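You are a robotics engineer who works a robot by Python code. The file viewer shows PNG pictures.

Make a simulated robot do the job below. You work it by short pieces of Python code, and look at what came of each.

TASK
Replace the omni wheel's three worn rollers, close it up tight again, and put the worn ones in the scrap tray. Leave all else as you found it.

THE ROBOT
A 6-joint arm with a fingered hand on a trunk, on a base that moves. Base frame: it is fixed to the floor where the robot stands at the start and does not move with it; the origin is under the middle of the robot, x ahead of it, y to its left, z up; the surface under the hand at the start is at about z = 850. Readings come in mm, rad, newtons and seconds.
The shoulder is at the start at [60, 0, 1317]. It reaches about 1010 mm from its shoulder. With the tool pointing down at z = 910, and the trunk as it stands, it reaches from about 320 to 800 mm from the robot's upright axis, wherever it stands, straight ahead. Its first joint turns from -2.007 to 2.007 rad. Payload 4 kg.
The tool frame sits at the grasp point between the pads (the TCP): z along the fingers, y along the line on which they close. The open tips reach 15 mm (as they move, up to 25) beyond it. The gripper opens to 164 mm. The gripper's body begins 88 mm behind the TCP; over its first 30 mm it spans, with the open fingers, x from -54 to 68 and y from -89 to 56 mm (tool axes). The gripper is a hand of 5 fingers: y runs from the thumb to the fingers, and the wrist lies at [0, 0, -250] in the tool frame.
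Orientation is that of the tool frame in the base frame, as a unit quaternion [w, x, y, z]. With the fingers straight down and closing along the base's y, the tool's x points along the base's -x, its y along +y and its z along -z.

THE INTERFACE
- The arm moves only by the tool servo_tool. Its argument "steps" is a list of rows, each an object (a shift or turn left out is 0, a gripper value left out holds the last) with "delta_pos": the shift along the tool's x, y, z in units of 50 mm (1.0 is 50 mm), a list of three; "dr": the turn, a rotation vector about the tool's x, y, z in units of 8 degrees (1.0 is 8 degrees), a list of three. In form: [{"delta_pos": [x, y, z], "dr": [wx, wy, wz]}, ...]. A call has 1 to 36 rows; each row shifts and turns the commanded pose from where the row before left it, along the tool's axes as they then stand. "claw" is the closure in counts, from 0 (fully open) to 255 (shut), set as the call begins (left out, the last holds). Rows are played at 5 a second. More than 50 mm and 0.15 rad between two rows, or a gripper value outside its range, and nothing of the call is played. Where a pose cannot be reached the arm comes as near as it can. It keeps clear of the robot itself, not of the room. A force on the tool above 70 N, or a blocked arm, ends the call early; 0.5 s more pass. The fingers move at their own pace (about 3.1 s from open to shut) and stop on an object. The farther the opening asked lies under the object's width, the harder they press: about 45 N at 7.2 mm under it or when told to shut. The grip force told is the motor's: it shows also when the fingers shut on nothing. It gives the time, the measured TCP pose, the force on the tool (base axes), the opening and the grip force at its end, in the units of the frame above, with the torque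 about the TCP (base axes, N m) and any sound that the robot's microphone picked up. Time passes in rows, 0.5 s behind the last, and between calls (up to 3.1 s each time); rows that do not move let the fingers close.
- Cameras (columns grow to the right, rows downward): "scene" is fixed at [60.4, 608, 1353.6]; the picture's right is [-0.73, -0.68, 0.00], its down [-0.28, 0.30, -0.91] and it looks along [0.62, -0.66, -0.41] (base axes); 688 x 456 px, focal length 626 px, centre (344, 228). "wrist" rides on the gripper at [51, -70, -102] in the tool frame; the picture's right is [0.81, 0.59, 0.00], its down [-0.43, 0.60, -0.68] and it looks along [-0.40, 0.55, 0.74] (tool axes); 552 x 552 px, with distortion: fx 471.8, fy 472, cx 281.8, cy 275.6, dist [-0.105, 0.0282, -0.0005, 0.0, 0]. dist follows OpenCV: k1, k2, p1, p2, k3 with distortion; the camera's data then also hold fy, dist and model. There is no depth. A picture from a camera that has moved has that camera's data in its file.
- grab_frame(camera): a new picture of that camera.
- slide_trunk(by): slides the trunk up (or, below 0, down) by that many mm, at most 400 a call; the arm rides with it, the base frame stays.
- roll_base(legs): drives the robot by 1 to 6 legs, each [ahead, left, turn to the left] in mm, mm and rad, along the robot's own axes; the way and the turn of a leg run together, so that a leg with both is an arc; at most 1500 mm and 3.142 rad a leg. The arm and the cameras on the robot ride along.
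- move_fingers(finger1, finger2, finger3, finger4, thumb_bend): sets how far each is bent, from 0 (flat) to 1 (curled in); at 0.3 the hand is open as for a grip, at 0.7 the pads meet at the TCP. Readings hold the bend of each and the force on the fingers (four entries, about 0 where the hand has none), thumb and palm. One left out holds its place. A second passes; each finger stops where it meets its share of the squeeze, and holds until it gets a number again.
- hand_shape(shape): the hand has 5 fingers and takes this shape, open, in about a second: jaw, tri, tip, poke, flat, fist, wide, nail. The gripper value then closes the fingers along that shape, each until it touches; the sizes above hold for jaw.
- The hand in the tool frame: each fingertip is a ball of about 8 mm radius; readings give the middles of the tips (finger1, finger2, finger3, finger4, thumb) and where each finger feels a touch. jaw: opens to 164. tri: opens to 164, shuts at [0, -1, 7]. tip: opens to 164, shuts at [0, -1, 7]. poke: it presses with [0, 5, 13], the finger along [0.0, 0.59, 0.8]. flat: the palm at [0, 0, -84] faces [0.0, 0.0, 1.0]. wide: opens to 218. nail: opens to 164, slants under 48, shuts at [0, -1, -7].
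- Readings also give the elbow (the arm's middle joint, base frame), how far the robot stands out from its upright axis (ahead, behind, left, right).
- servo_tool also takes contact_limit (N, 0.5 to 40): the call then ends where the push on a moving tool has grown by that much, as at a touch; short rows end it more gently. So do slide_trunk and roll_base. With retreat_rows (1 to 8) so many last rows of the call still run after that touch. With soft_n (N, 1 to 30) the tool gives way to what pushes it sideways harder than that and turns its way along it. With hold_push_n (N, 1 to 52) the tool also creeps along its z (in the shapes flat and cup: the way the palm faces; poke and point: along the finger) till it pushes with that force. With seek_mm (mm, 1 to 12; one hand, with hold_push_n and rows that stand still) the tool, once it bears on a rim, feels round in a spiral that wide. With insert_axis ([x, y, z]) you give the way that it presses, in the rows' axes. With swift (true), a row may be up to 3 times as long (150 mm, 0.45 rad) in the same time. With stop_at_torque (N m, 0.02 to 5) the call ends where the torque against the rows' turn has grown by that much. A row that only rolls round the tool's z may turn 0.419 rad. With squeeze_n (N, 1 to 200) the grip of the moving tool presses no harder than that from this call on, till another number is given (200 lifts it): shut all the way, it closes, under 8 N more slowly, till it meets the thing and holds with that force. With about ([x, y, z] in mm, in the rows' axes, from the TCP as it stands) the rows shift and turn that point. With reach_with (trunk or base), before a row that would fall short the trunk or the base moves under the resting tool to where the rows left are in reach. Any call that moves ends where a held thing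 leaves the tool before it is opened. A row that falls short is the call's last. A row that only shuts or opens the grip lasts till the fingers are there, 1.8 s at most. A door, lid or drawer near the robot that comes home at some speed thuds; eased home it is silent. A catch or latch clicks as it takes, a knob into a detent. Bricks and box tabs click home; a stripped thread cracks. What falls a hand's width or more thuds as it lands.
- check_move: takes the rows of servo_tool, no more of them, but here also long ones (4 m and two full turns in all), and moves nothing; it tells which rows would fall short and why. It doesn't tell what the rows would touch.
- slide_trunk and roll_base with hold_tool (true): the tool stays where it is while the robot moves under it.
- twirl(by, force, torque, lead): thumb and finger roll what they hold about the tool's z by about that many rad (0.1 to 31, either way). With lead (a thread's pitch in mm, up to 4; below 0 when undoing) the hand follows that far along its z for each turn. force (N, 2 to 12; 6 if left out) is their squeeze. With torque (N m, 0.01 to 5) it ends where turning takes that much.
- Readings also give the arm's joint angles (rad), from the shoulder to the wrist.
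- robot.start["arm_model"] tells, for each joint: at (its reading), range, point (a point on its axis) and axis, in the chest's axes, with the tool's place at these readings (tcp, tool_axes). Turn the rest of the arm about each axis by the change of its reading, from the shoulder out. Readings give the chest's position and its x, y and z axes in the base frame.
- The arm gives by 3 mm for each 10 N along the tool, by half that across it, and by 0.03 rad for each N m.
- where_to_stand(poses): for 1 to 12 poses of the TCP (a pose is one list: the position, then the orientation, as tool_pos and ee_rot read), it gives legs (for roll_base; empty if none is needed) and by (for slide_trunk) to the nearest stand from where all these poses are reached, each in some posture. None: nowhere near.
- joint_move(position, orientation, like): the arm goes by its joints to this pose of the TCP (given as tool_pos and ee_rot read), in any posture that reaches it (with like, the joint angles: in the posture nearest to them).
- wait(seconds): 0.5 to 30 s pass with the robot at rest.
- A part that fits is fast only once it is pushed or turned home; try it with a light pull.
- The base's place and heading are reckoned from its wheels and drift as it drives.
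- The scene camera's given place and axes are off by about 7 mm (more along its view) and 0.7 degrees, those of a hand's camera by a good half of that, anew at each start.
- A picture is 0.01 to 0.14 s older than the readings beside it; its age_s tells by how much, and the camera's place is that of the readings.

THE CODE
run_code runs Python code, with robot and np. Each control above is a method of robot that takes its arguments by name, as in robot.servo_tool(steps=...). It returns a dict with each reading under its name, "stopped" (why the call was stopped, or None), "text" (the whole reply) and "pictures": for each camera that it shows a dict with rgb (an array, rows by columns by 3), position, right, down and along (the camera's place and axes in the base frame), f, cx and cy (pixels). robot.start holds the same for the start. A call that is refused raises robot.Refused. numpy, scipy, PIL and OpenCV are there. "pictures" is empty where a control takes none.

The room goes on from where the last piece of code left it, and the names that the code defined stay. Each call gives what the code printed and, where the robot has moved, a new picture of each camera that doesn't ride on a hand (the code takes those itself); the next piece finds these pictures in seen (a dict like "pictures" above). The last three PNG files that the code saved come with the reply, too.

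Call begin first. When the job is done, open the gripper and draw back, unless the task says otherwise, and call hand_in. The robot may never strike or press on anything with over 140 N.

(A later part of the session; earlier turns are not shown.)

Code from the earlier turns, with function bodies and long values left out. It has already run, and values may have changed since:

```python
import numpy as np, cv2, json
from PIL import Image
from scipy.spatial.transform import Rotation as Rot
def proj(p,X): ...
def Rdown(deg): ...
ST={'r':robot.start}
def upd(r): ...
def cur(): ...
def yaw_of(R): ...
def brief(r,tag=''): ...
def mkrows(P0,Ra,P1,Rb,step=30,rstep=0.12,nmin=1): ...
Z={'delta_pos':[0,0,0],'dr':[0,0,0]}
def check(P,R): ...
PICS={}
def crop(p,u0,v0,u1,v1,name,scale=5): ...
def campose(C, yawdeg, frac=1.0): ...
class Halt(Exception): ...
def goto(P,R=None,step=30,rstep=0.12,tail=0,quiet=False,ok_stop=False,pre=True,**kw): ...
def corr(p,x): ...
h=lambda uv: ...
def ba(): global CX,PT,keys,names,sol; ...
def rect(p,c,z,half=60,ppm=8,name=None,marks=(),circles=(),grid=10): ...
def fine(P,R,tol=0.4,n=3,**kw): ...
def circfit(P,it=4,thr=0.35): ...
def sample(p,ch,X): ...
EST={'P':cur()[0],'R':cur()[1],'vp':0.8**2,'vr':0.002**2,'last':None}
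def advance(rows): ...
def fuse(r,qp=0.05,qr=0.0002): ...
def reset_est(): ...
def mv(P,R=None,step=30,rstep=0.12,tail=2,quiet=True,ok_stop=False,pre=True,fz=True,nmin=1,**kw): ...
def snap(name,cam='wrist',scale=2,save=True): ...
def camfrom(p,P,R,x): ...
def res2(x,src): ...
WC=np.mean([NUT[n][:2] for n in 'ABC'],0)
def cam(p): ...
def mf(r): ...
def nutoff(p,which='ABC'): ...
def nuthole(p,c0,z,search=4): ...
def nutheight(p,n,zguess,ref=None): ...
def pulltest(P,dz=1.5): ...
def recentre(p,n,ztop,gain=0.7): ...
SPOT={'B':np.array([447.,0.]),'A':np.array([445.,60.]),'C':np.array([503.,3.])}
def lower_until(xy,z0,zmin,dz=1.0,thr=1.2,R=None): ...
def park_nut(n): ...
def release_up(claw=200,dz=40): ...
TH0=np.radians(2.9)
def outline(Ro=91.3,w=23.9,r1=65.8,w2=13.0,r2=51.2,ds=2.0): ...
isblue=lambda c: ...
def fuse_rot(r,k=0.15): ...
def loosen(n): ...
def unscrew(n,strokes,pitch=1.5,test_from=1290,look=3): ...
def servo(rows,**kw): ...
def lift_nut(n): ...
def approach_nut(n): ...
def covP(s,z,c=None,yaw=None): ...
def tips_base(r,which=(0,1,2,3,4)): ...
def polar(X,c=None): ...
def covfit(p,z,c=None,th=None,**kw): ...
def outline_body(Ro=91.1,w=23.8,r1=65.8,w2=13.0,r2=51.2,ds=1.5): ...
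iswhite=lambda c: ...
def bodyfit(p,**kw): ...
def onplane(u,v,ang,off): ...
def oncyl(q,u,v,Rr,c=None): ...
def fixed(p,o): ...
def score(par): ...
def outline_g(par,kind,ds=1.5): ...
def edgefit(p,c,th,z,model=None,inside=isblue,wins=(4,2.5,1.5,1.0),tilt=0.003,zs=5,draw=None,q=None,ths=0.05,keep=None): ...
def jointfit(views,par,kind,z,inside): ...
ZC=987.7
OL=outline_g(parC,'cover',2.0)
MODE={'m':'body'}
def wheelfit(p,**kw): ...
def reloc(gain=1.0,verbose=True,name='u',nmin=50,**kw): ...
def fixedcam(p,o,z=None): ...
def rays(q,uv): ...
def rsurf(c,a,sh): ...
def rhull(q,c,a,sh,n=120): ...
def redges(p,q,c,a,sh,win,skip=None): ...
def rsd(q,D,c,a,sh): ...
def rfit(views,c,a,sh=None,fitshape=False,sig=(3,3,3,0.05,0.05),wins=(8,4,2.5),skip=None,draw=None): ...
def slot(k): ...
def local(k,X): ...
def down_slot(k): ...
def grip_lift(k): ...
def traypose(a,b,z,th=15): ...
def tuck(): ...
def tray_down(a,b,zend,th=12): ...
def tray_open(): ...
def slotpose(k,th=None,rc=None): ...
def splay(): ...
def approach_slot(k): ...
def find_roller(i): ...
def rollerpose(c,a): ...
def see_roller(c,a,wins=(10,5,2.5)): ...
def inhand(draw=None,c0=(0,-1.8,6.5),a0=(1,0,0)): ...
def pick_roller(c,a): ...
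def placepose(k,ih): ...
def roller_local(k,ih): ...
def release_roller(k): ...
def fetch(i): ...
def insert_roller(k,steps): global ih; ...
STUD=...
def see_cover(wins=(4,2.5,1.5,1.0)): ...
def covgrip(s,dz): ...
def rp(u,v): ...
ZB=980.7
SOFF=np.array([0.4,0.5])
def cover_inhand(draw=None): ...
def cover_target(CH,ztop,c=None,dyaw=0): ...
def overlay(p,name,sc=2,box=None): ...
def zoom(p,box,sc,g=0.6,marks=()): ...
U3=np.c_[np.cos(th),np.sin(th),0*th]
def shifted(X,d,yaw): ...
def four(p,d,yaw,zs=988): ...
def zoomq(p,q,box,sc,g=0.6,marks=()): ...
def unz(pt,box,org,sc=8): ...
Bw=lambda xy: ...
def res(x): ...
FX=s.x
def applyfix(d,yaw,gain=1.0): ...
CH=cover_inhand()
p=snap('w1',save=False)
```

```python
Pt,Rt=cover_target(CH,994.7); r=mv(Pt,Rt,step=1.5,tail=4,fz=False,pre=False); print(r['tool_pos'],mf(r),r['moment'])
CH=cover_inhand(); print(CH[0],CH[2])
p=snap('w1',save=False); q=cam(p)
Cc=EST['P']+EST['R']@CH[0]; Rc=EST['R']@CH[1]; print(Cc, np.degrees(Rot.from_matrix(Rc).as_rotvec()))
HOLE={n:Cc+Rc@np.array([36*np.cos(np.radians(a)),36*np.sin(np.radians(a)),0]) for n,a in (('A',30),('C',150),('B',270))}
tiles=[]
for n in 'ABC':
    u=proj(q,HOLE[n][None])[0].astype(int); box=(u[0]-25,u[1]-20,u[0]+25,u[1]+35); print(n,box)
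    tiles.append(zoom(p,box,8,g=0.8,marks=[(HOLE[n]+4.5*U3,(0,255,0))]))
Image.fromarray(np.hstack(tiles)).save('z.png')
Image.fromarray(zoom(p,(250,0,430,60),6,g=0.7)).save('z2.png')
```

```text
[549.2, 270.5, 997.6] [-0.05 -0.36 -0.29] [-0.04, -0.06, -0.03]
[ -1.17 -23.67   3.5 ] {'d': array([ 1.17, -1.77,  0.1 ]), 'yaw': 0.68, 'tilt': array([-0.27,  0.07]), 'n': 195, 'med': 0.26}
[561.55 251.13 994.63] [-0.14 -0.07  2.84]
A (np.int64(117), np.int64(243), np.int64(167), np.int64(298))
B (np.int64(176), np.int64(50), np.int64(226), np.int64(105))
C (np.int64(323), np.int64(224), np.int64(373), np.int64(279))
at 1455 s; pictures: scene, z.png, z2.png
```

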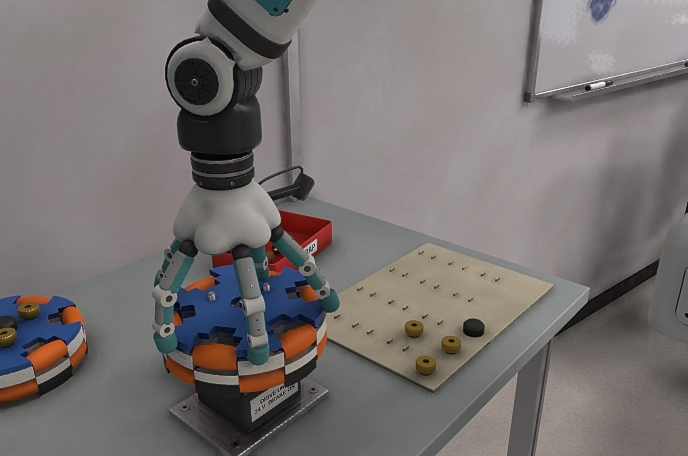

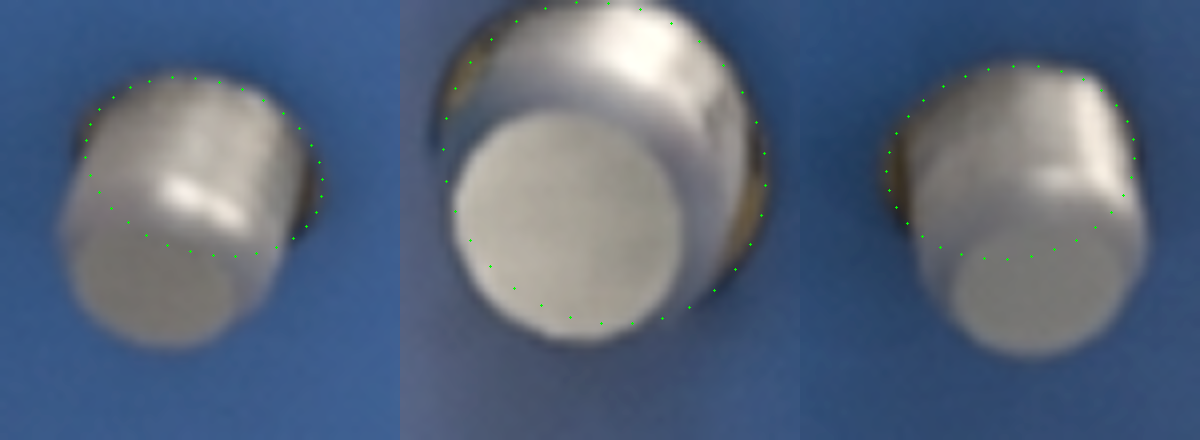

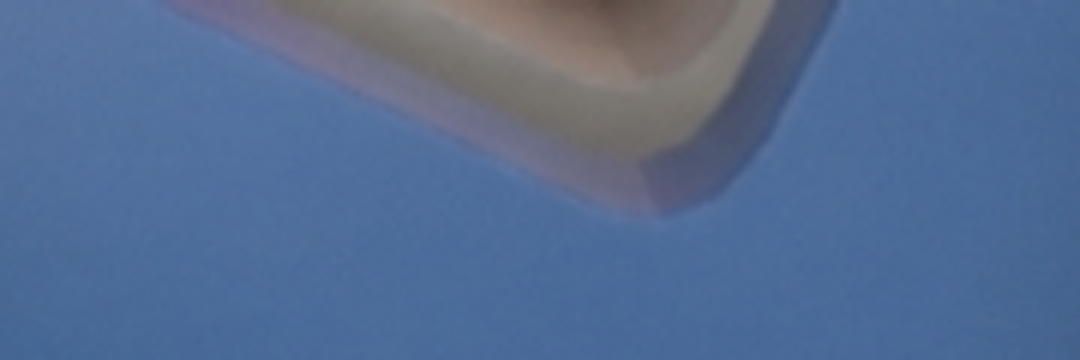

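```python
print(ST['r']['touch'],ST['r']['finger forces'],ST['r']['fingertips'])
Pt,Rt=cover_target(CH,997.5); r=mv(Pt,Rt,step=1.5,tail=5,fz=False,pre=False); print(r['tool_pos'],mf(r),r['moment']); F0=mf(r)
OFF=np.array([0.3,0.0]); DY=0.5
for z in (997,995.5,994,992.5,991.5,990.5,989.5,988.5,987.5,986.5,985.5):
    Pt,Rt=cover_target(CH,z,WC+SOFF+OFF,DY); r=mv(Pt,Rt,step=1.5,tail=4,fz=False,pre=False); f=mf(r); print(z,round(Pt[2],1),r['tool_pos'],f,r['moment'])
    if f[2]>0.8 or np.hypot(*f[:2])>3: print('contact'); break
p=snap('w1',save=False); overlay(p,'ov'); print(cover_inhand()[2])
```

```text
[[90.6, -30.0, 2.6], [44.3, 55.4, 6.3], [-45.2, 57.5, 7.5], [-91.8, -30.9, 4.5], [-1.0, -74.3, 7.5]] [2.8, 5.1, 11.2, 3.0, 13.9, 0.0] [[96.5, -30.6, 1.3], [46.0, 62.1, 7.4], [-47.1, 62.2, 6.1], [-98.5, -32.9, 0.5], [0.1, -80.4, 7.1]]
[548.3, 270.4, 1000.6] [ 0.1  -0.09 -1.6 ] [0.0, 0.02, 0.01]
997 1000.6 [548.6, 270.6, 1000.4] [-0.95 -0.99 -0.95] [0.0, -0.03, -0.14]
995.5 999.1 [548.5, 271.2, 1000.1] [ 0.14 -0.44 -1.3 ] [0.06, 0.02, 0.0]
994 997.6 [547.0, 271.4, 996.9] [-1.01 -0.77  0.66] [-0.09, -0.11, -0.14]
992.5 996.1 [548.2, 270.7, 997.6] [-0.83 -0.63  2.38] [-0.3, -0.13, -0.13]
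contact
{'d': array([ 1.16, -1.78,  0.21]), 'yaw': 0.66, 'tilt': array([-0.57,  0.18]), 'n': 198, 'med': 0.26}
at 1463 s; pictures: scene, ov.png
```

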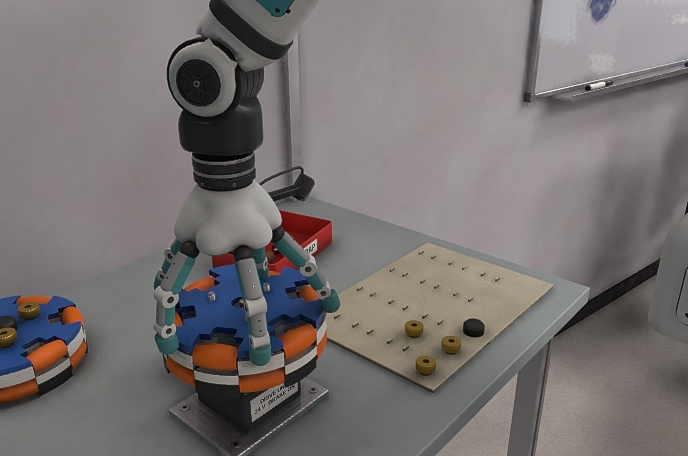

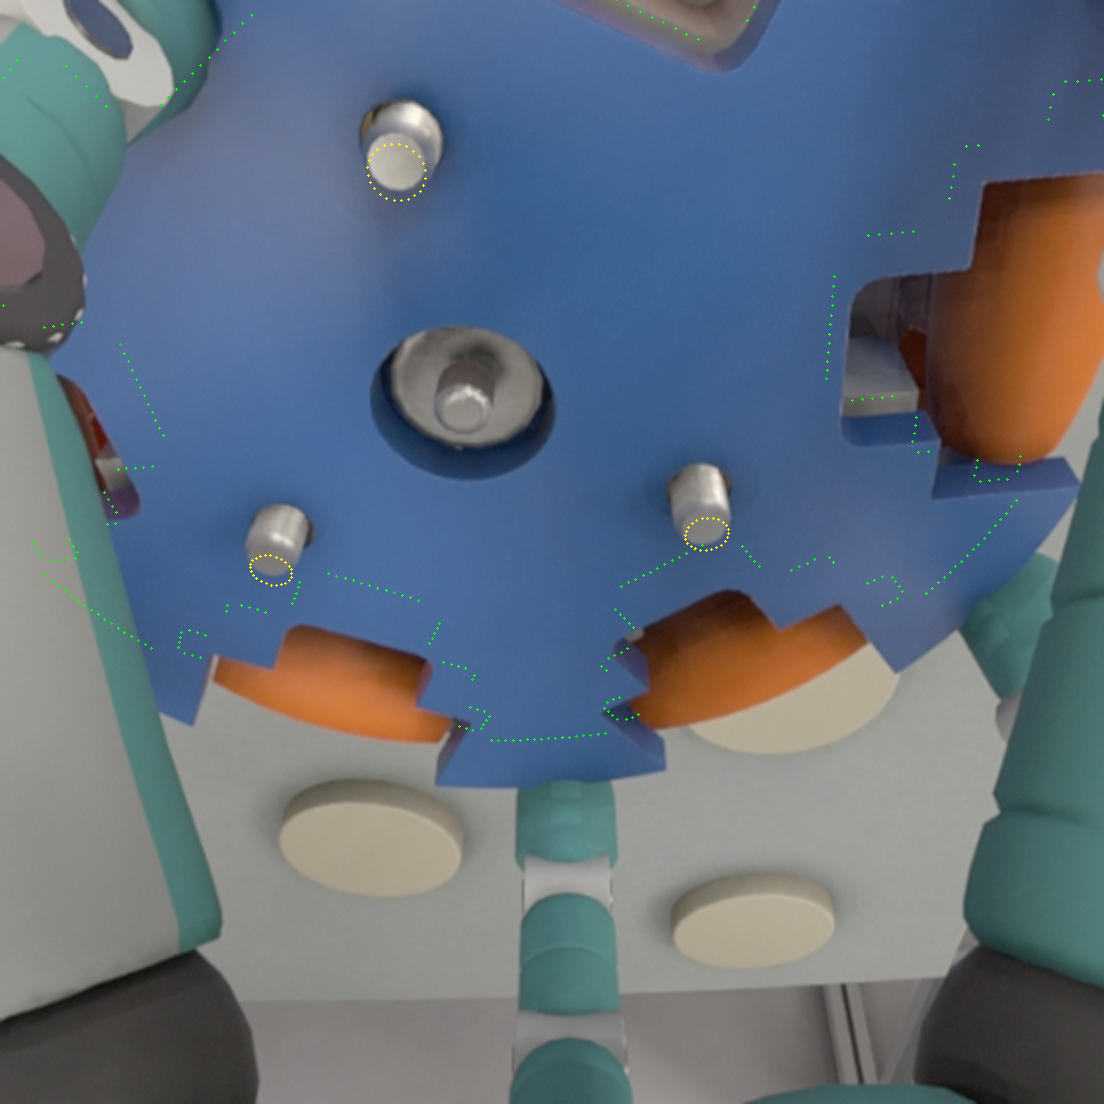

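```python
def trylower(OFF,DY,zs,thr=0.8):
    for z in zs:
        Pt,Rt=cover_target(CH,z,WC+SOFF+OFF,DY); r=mv(Pt,Rt,step=1.5,tail=4,fz=False,pre=False); f=mf(r); print(z,round(Pt[2],1),r['tool_pos'],f,r['moment'])
        if f[2]>thr or np.hypot(*f[:2])>3: print('contact'); return z
Pt,Rt=cover_target(CH,997.5,WC+SOFF+OFF,DY); r=mv(Pt,Rt,step=1.5,tail=3,fz=False,pre=False)
OFF=np.array([-0.3,-0.6]); DY=-0.1
z=trylower(OFF,DY,(997.5,995.5,994,992.5,991.5,990.5,989.5,988.5,987.5,986.5,985.5))
p=snap('w1',save=False); overlay(p,'ov'); print(cover_inhand()[2])
```

```text
997.5 1001.1 [547.4, 271.3, 1001.1] [ 1.93 -1.68 -2.12] [0.04, 0.03, -0.04]
995.5 999.1 [548.5, 271.5, 999.3] [ 1.17 -2.5  -0.53] [-0.02, -0.03, -0.13]
994 997.6 [547.1, 271.4, 998.6] [ 0.55 -1.21 -0.01] [-0.05, -0.16, -0.07]
992.5 996.1 [546.6, 270.0, 997.4] [ 0.17 -0.14  1.38] [-0.07, -0.22, -0.02]
contact
{'d': array([ 1.31, -2.09, -0.14]), 'yaw': 0.69, 'tilt': array([-0.33,  0.06]), 'n': 193, 'med': 0.22}
at 1471 s; pictures: scene, ov.png
```

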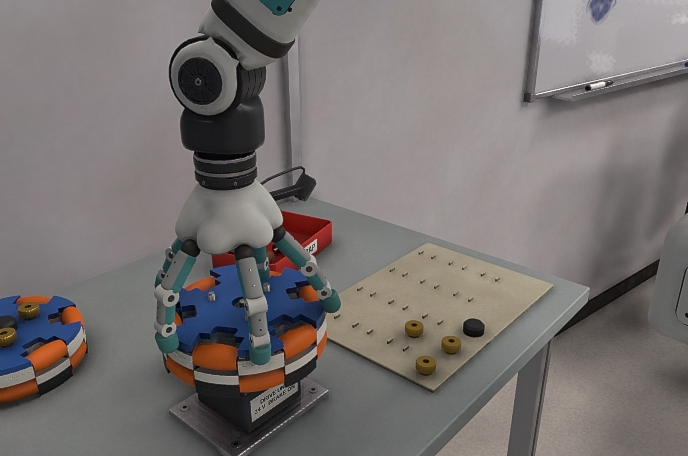

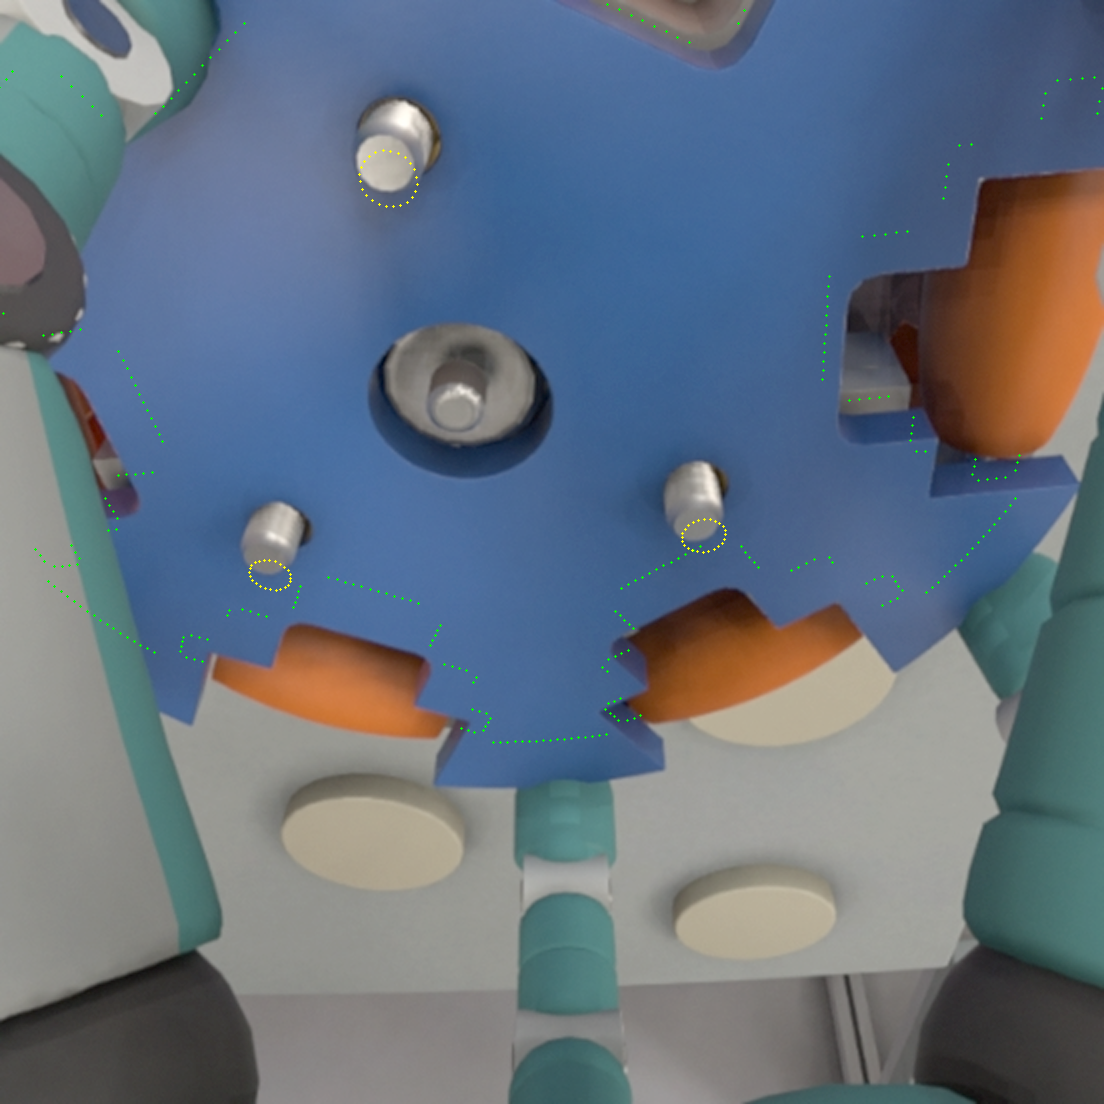

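```python
Pt,Rt=cover_target(CH,997.5,WC+SOFF+OFF,DY); r=mv(Pt,Rt,step=1.5,tail=3,fz=False,pre=False); print(mf(r),r['moment'])
OFF=np.array([0.1,-0.8]); DY=-0.65
z=trylower(OFF,DY,(997.5,995.5,994,992.5,991.5,990.5,989.5,988.5,987.5,986.5,985.5))
p=snap('w1',save=False); overlay(p,'ov'); print(cover_inhand()[2])
```

```text
[ 0.08  0.02 -1.39] [0.03, 0.01, 0.0]
997.5 1001.1 [547.6, 271.1, 1002.5] [ 0.1   0.24 -1.38] [0.02, 0.06, 0.0]
995.5 999.1 [549.1, 270.9, 1000.4] [-0.95 -0.13 -1.4 ] [0.01, 0.0, -0.06]
994 997.6 [547.8, 270.3, 999.8] [ 0.06  0.05 -1.51] [0.04, 0.01, -0.01]
992.5 996.1 [549.2, 270.1, 998.2] [-0.97 -0.4  -0.74] [0.06, -0.02, -0.05]
991.5 995.1 [548.7, 270.7, 997.3] [-0.13 -0.13  1.6 ] [0.16, -0.06, 0.04]
contact
{'d': array([ 1.3 , -1.88, -0.44]), 'yaw': 0.74, 'tilt': array([0.07, 0.1 ]), 'n': 194, 'med': 0.26}
at 1480 s; pictures: scene, ov.png
```

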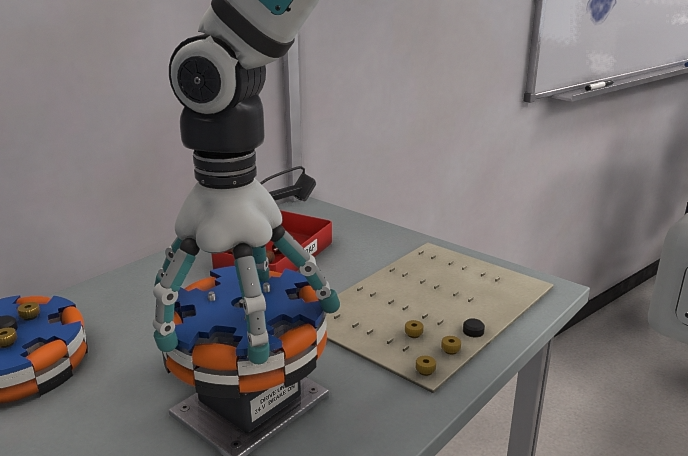

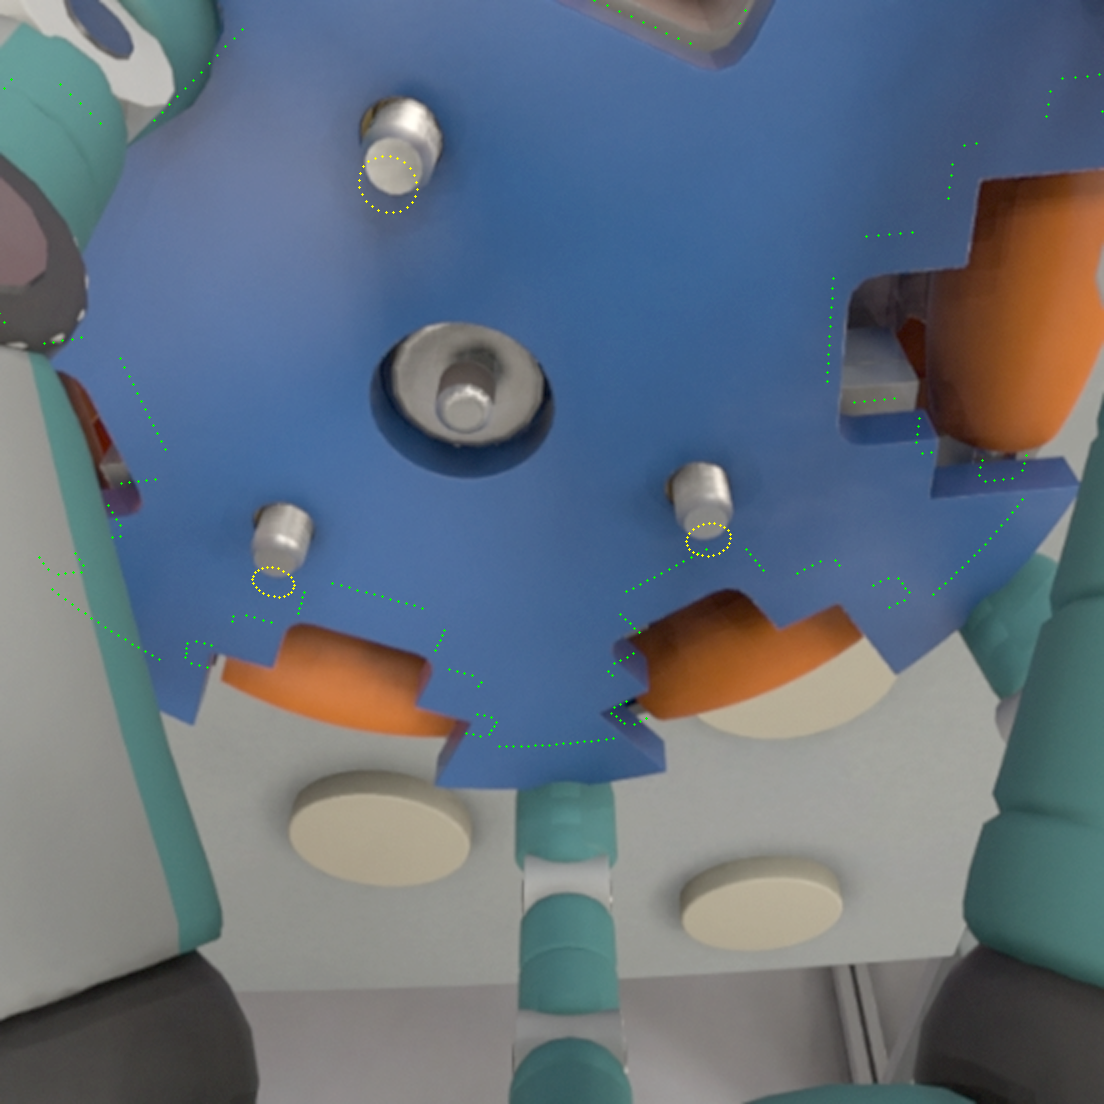

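```python
def cmove(z,OFF,DY,nmin=1,tail=4):
    Pt,Rt=cover_target(CH,z,WC+SOFF+np.array(OFF),DY); r=mv(Pt,Rt,step=1.5,tail=tail,fz=False,pre=False,nmin=nmin); f=mf(r); M=np.array(r['moment'])-[0.025,0.015,0]; dF=f[2]+1.5
    at=EST['P'][:2]+np.array([-M[1],M[0]])/max(dF,0.3)*1000-WC
    print(z,OFF,DY,r['tool_pos'],f,r['moment'],('at r %.0f ang %.0f'%(np.hypot(*at),np.degrees(np.arctan2(at[1],at[0])))) if dF>1.2 else ''); return f
f=cmove(990.7,(0.1,-0.8),-0.65)
for OFF,DY in (((-0.2,-0.75),-0.5),((-0.45,-0.7),-0.35),((-0.6,-0.6),-0.2)):
    f=cmove(990.7,OFF,DY,nmin=2)
    if f[2]<0.3: break
p=snap('w1',save=False); overlay(p,'ov'); print(cover_inhand()[2])
```

```text
990.7 (0.1, -0.8) -0.65 [548.9, 271.0, 997.0] [-0.59 -0.37  2.59] [0.25, -0.08, -0.04] at r 75 ang 82
990.7 (-0.2, -0.75) -0.5 [548.7, 270.8, 997.0] [-0.29 -0.47  2.51] [0.34, -0.13, -0.01] at r 100 ang 77
990.7 (-0.45, -0.7) -0.35 [548.7, 270.8, 997.0] [ 0.22 -0.15  2.75] [0.29, -0.08, -0.03] at r 82 ang 84
990.7 (-0.6, -0.6) -0.2 [546.5, 270.5, 996.1] [ 0.17 -0.32 -1.57] [0.04, 0.04, -0.01] 
{'d': array([ 1.37, -1.94, -0.65]), 'yaw': 0.75, 'tilt': array([-0.07,  0.28]), 'n': 194, 'med': 0.23}
at 1487 s; pictures: scene, ov.png
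```

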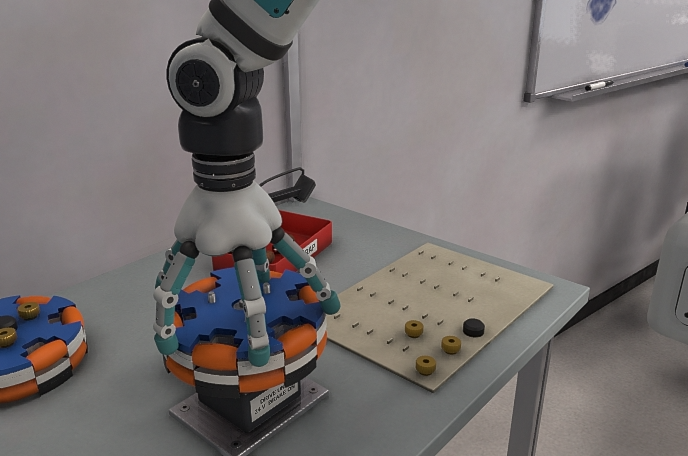

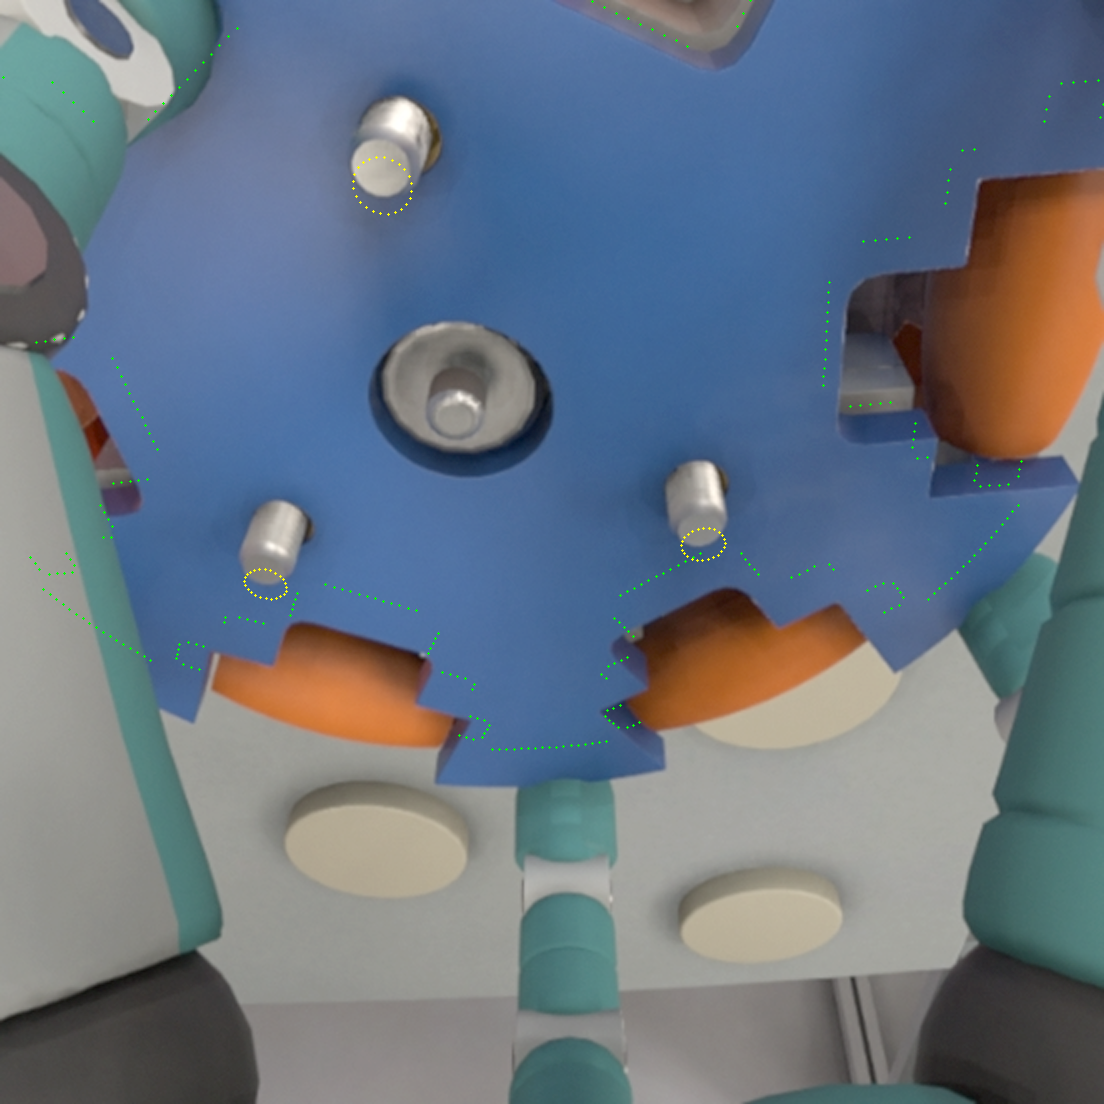

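```python
OFF,DY=(-0.5,-0.6),-0.3
for z in (989.5,988.3,987.1,986,985,984,983):
    f=cmove(z,OFF,DY)
    if f[2]>2.0 or np.hypot(*f[:2])>4: break
print(ST['r']['touch'],ST['r']['finger forces'])
p=snap('w1',save=False); overlay(p,'ov'); print(cover_inhand()[2])
```

```text
989.5 (-0.5, -0.6) -0.3 [547.0, 270.8, 994.9] [ 0.27 -0.13 -1.45] [0.04, 0.05, -0.01] 
988.3 (-0.5, -0.6) -0.3 [547.4, 272.0, 995.0] [ 0.15 -0.19 -1.42] [0.06, 0.01, 0.01] 
987.1 (-0.5, -0.6) -0.3 [549.1, 269.6, 993.7] [ 0.07 -0.42 -1.19] [-0.01, 0.01, 0.0] 
986 (-0.5, -0.6) -0.3 [547.0, 270.1, 993.0] [ 0.1  -0.38 -0.19] [0.03, -0.06, -0.03] at r 49 ang 28
985 (-0.5, -0.6) -0.3 [548.0, 270.3, 992.6] [-0.03  1.08  2.56] [0.05, -0.17, 0.06] at r 41 ang 39
[[89.9, -29.2, 3.7], [44.0, 56.1, 7.2], [-45.3, 57.9, 6.6], [-92.9, -29.9, 5.1], [-0.7, -76.0, 4.9]] [2.6, 4.8, 12.1, 3.6, 13.7, 0.1]
{'d': array([ 1.38, -1.84, -0.36]), 'yaw': 0.81, 'tilt': array([-0.1,  0.2]), 'n': 199, 'med': 0.18}
at 1494 s; pictures: scene, ov.png
```

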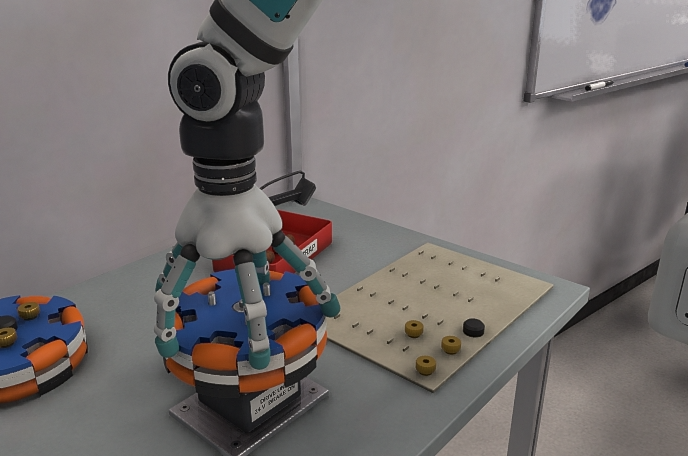

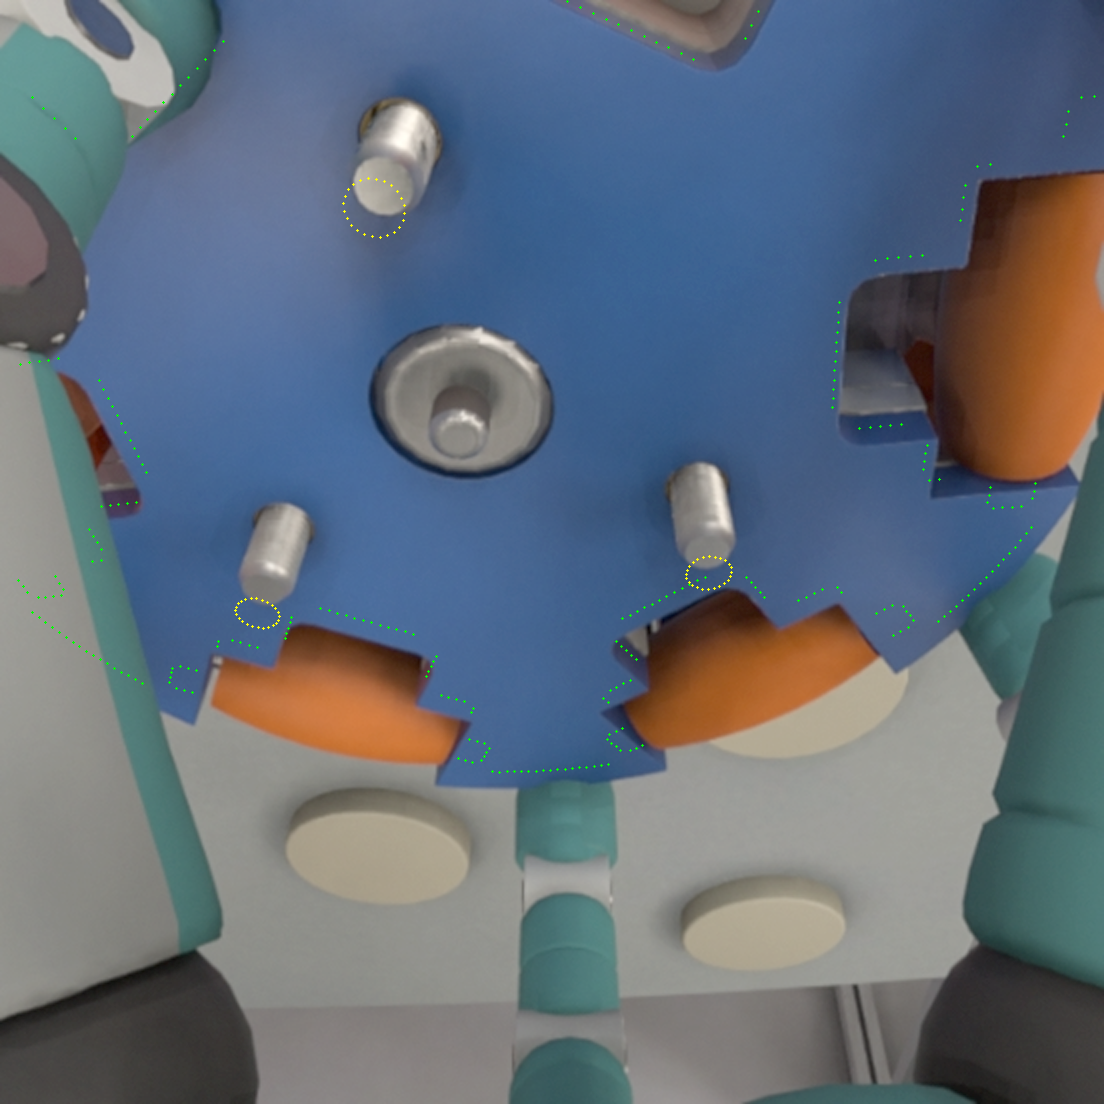

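```python
f=cmove(984.3,OFF,DY)
f=cmove(985.7,OFF,DY)
r=servo([Z]*5,claw=26); brief(r); print(r['finger forces'],r['fingertips'])
P=EST['P']+EST['R']@np.array([0,-1.0,0])
r=mv(P,tail=4,fz=False,pre=False); brief(r); print(r['finger forces'],r['fingertips'])
```

```text
984.3 (-0.5, -0.6) -0.3 [548.0, 270.2, 992.6] [-0.27  1.04  2.57] [0.01, -0.16, 0.04] at r 33 ang 28
985.7 (-0.5, -0.6) -0.3 [548.2, 270.5, 992.8] [-0.83 -0.06  1.27] [0.01, -0.15, -0.01] at r 48 ang 17
 t 1499.0 pos [548.3, 270.5, 992.8] yaw 32.0 F [-0.6, -0.7, 1.5] M [0.0, -0.12, 0.01] w 150.0 g 6.3 stop None
    ['mean force: [-0.53, 0.0, 0.51]', 'touch: [[89.9, -29.8, 3.7], [43.0, 55.8, 7.2], [-45.4, 56.6, 6.5], [-93.0, -31.0, 5.2], [-1.3, -75.2, 6.9]]', "joints allow a turn about the tool's z of: [4.538, -1.396]"]
[0.6, 0.4, 0.8, 1.2, 1.3, 0.0] [[95.6, -30.8, 1.0], [45.6, 62.6, 7.7], [-48.4, 63.6, 6.9], [-98.2, -31.4, 1.3], [0.2, -81.8, 6.7]]
 t 1500.5 pos [548.6, 268.8, 992.5] yaw 32.0 F [-0.3, 1.0, 0.8] M [0.01, 0.04, -0.01] w 147.4 g 11.0 stop None
    ['mean force: [-1.15, 1.0, 0.97]', 'touch: [-, [42.4, 56.2, 7.3], [-45.3, 57.9, 7.9], -, [-1.9, -74.4, 6.2]]', "joints allow a turn about the tool's z of: [4.538, -1.396]"]
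[0.0, 2.1, 2.0, 0.0, 2.5, 0.0] [[101.4, -33.0, -2.1], [46.0, 62.3, 6.5], [-47.9, 63.9, 7.3], [-100.9, -34.0, -2.4], [-0.7, -82.6, 8.3]]
at 1500 s; pictures: scene
```

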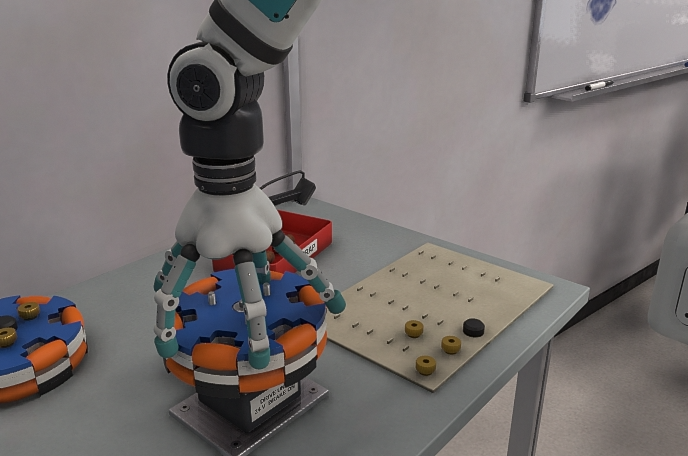

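```python
r=servo([Z]*6,claw=17); brief(r); print(r['finger forces'],r['fingertips'])
```

```text
t 1502.8 pos [548.7, 268.6, 992.5] yaw 32.0 F [0.3, 0.4, 0.4] M [-0.02, -0.02, 0.0] w 153.7 g 0.1 stop None
    ['mean force: [-0.27, 0.19, 0.08]', "joints allow a turn about the tool's z of: [4.538, -1.396]"]
[0.0, 0.1, 0.0, 0.0, 0.1, 0.0] [[112.1, -34.8, -10.3], [49.9, 68.2, 6.3], [-49.7, 68.0, 7.0], [-113.1, -36.2, -9.6], [0.3, -84.4, 6.9]]
at 1503 s; pictures: scene
```

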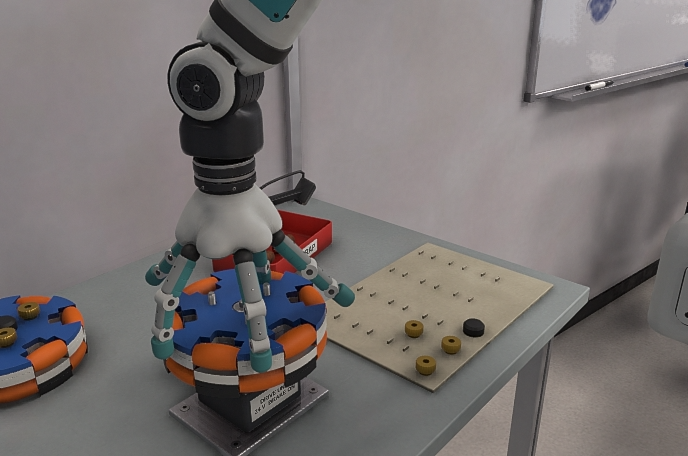

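```python
P=EST['P'].copy()
for dz in (3,7,14):
    r=mv(P+[0,0,dz],step=2,tail=2,fz=False,pre=False); print(dz,mf(r),r['finger forces'])
    if np.linalg.norm(mf(r))>2: raise Halt('touch')
MODE['m']='cover'
r=mv(P+[0,0,35],step=7,tail=2); reset_est()
r=mv(np.r_[WC+[-10,-5],1055],step=10,tail=3)
p=snap('cv2'); print(wheelfit(p,tilt=0.03))
```

```text
3 [ 0.09 -0.54  0.22] [0.0, 0.0, 0.0, 0.0, 0.0, 0.1]
7 [0.44 0.1  0.22] [0.0, 0.0, 0.0, 0.0, 0.1, 0.0]
14 [-0.16  0.44  0.1 ] [0.1, 0.0, 0.1, 0.1, 0.0, 0.0]
{'d': array([0.81, 0.1 , 1.44]), 'yaw': 0.06, 'tilt': array([-0.01, -0.21]), 'n': 338, 'med': 0.12}
at 1509 s; pictures: scene, cv2.png
```

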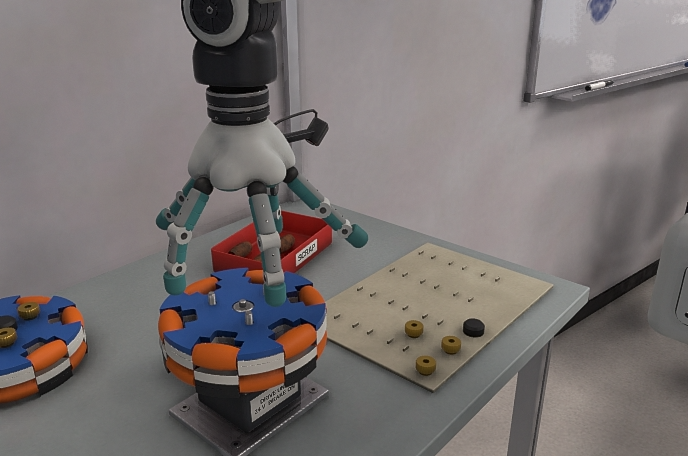

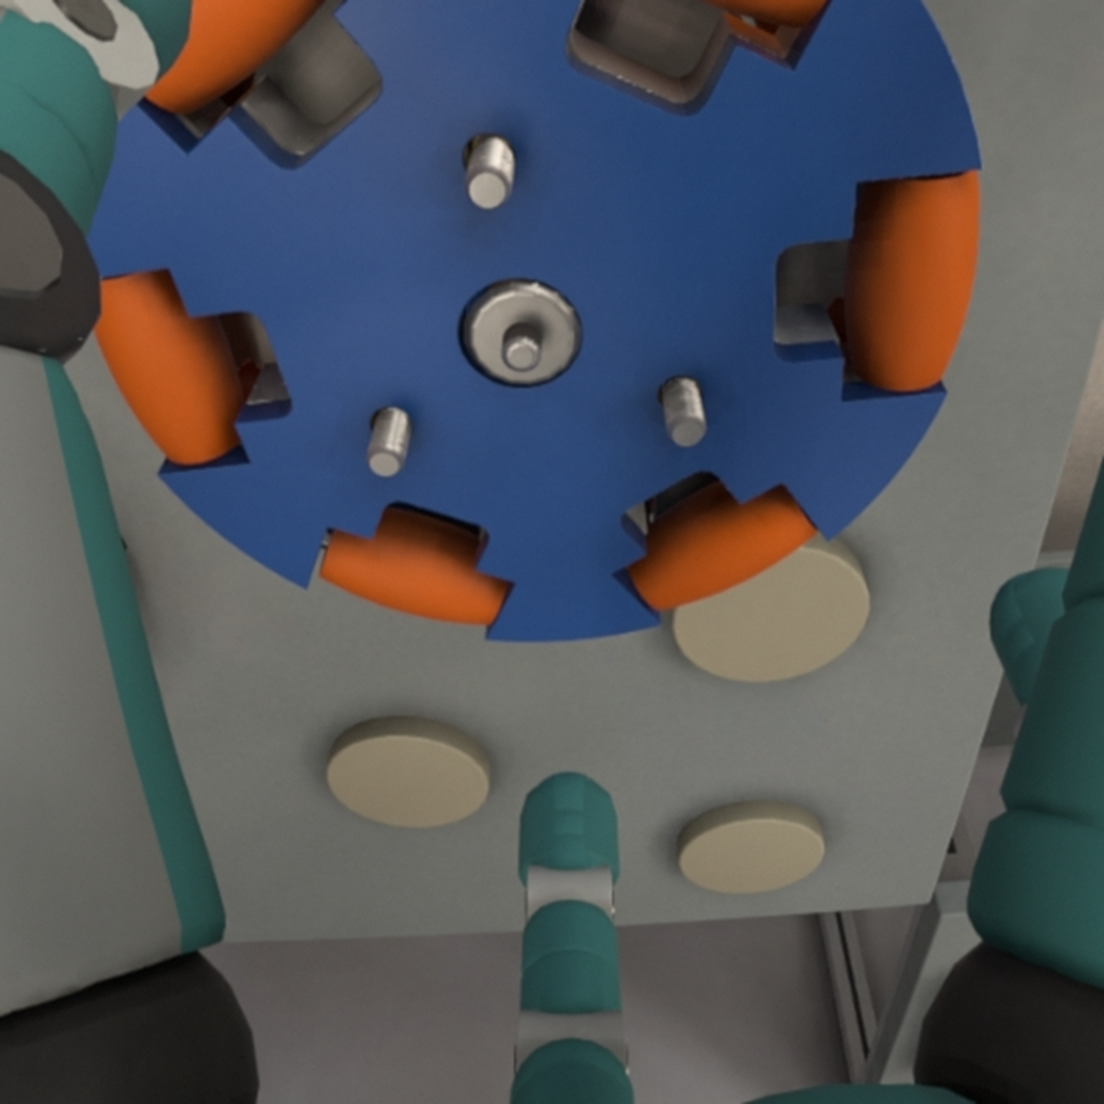

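```python
rowsI=[]
for k in ('cv0','cv1','cv2'):
    pk=PICS[k]; o=edgefit(pk,WC,TH0,ZC,model=OL,tilt=0.01); print(k,pk['est'][0],yaw_of(pk['est'][1]),o)
    if o is None: continue
    qk=fixedcam(pk,o,ZC); t=[]
    for X,rr in [(STUD[n],3) for n in 'ABC']+[(np.r_[WC,ZC],12)]:
        u=proj(qk,X[None])[0].astype(int); u=np.clip(u,36,515)
        t.append(zoomq(pk,qk,(u[0]-35,u[1]-35,u[0]+35,u[1]+35),4,g=0.9,marks=[(X+rr*U3[::2],(255,255,0))]))
    rowsI.append(np.hstack(t))
Image.fromarray(np.vstack(rowsI)).save('z.png')
```

```text
cv0 [549.21 269.21 991.51] 32.7104640360235 {'d': array([0.76, 0.1 , 0.12]), 'yaw': 0.05, 'tilt': array([-0.07, -0.17]), 'n': 193, 'med': 0.18}
cv1 [ 549.21  269.21 1036.51] 32.7104640360235 {'d': array([ 0.02, -2.16, -1.92]), 'yaw': -0.45, 'tilt': array([0.02, 0.08]), 'n': 16, 'med': 1.12}
cv2 [ 551.15  245.81 1054.85] 32.04829086889528 {'d': array([0.81, 0.1 , 1.44]), 'yaw': 0.06, 'tilt': array([-0.01, -0.2 ]), 'n': 338, 'med': 0.12}
at 1509 s; pictures: z.png
```

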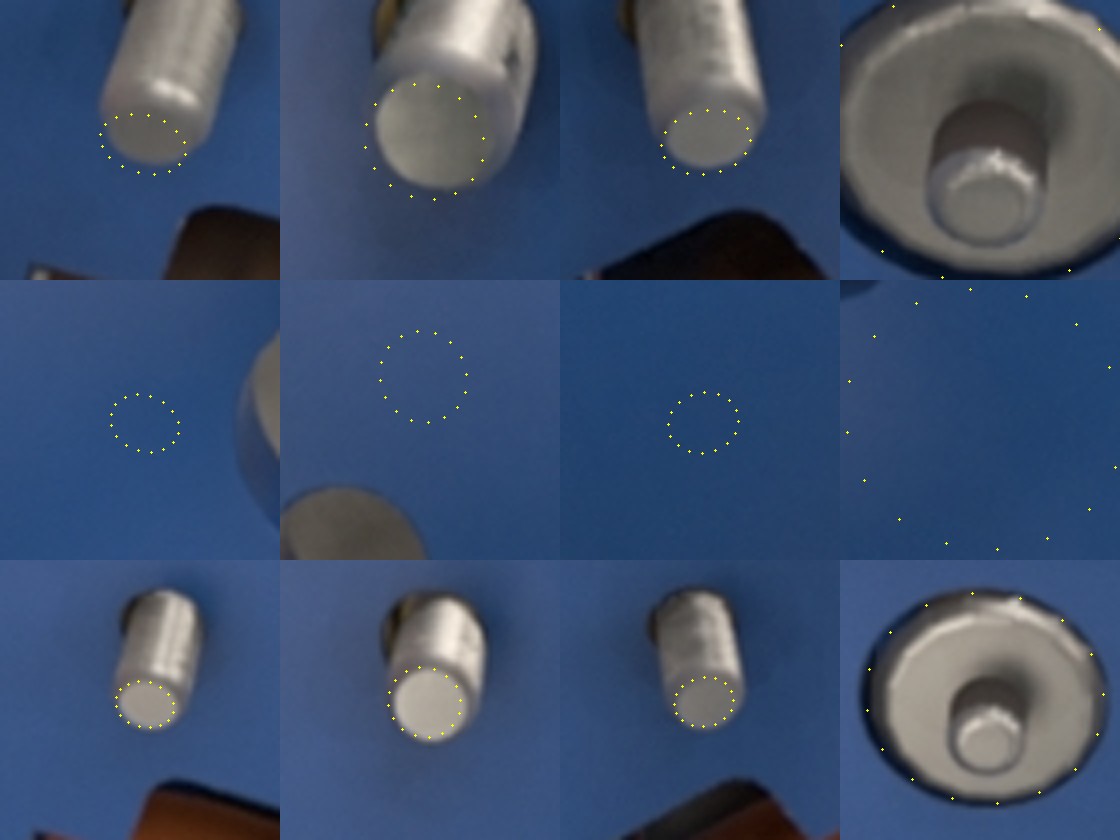

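```python
reloc()
r=mv(np.r_[EST['P'][:2],1075],step=15,claw=170)
r=mv(np.r_[SPOT['K'],1075],Rdown(-90),step=25,tail=2); 
r=mv(np.r_[SPOT['K'],925],step=25,tail=3); brief(r)
p=snap('k2')
rect(p,SPOT['K'],867,half=40,ppm=10,name='r',circles=[(SPOT['K'],14.75)]);
```

```text
reloc [0.83 0.1  1.45] yaw 0.09 [-0.01 -0.14] 338 0.12
 t 1516.8 pos [453.7, -62.2, 924.6] yaw -89.7 F [-1.0, -0.4, 0.4] M [-0.02, 0.01, -0.03] w 54.5 g 0.1 stop None
    ['mean force: [0.18, -0.13, -0.33]', "joints allow a turn about the tool's z of: [3.142, -2.793]"]
at 1517 s; pictures: scene, k2.png, r.png
```

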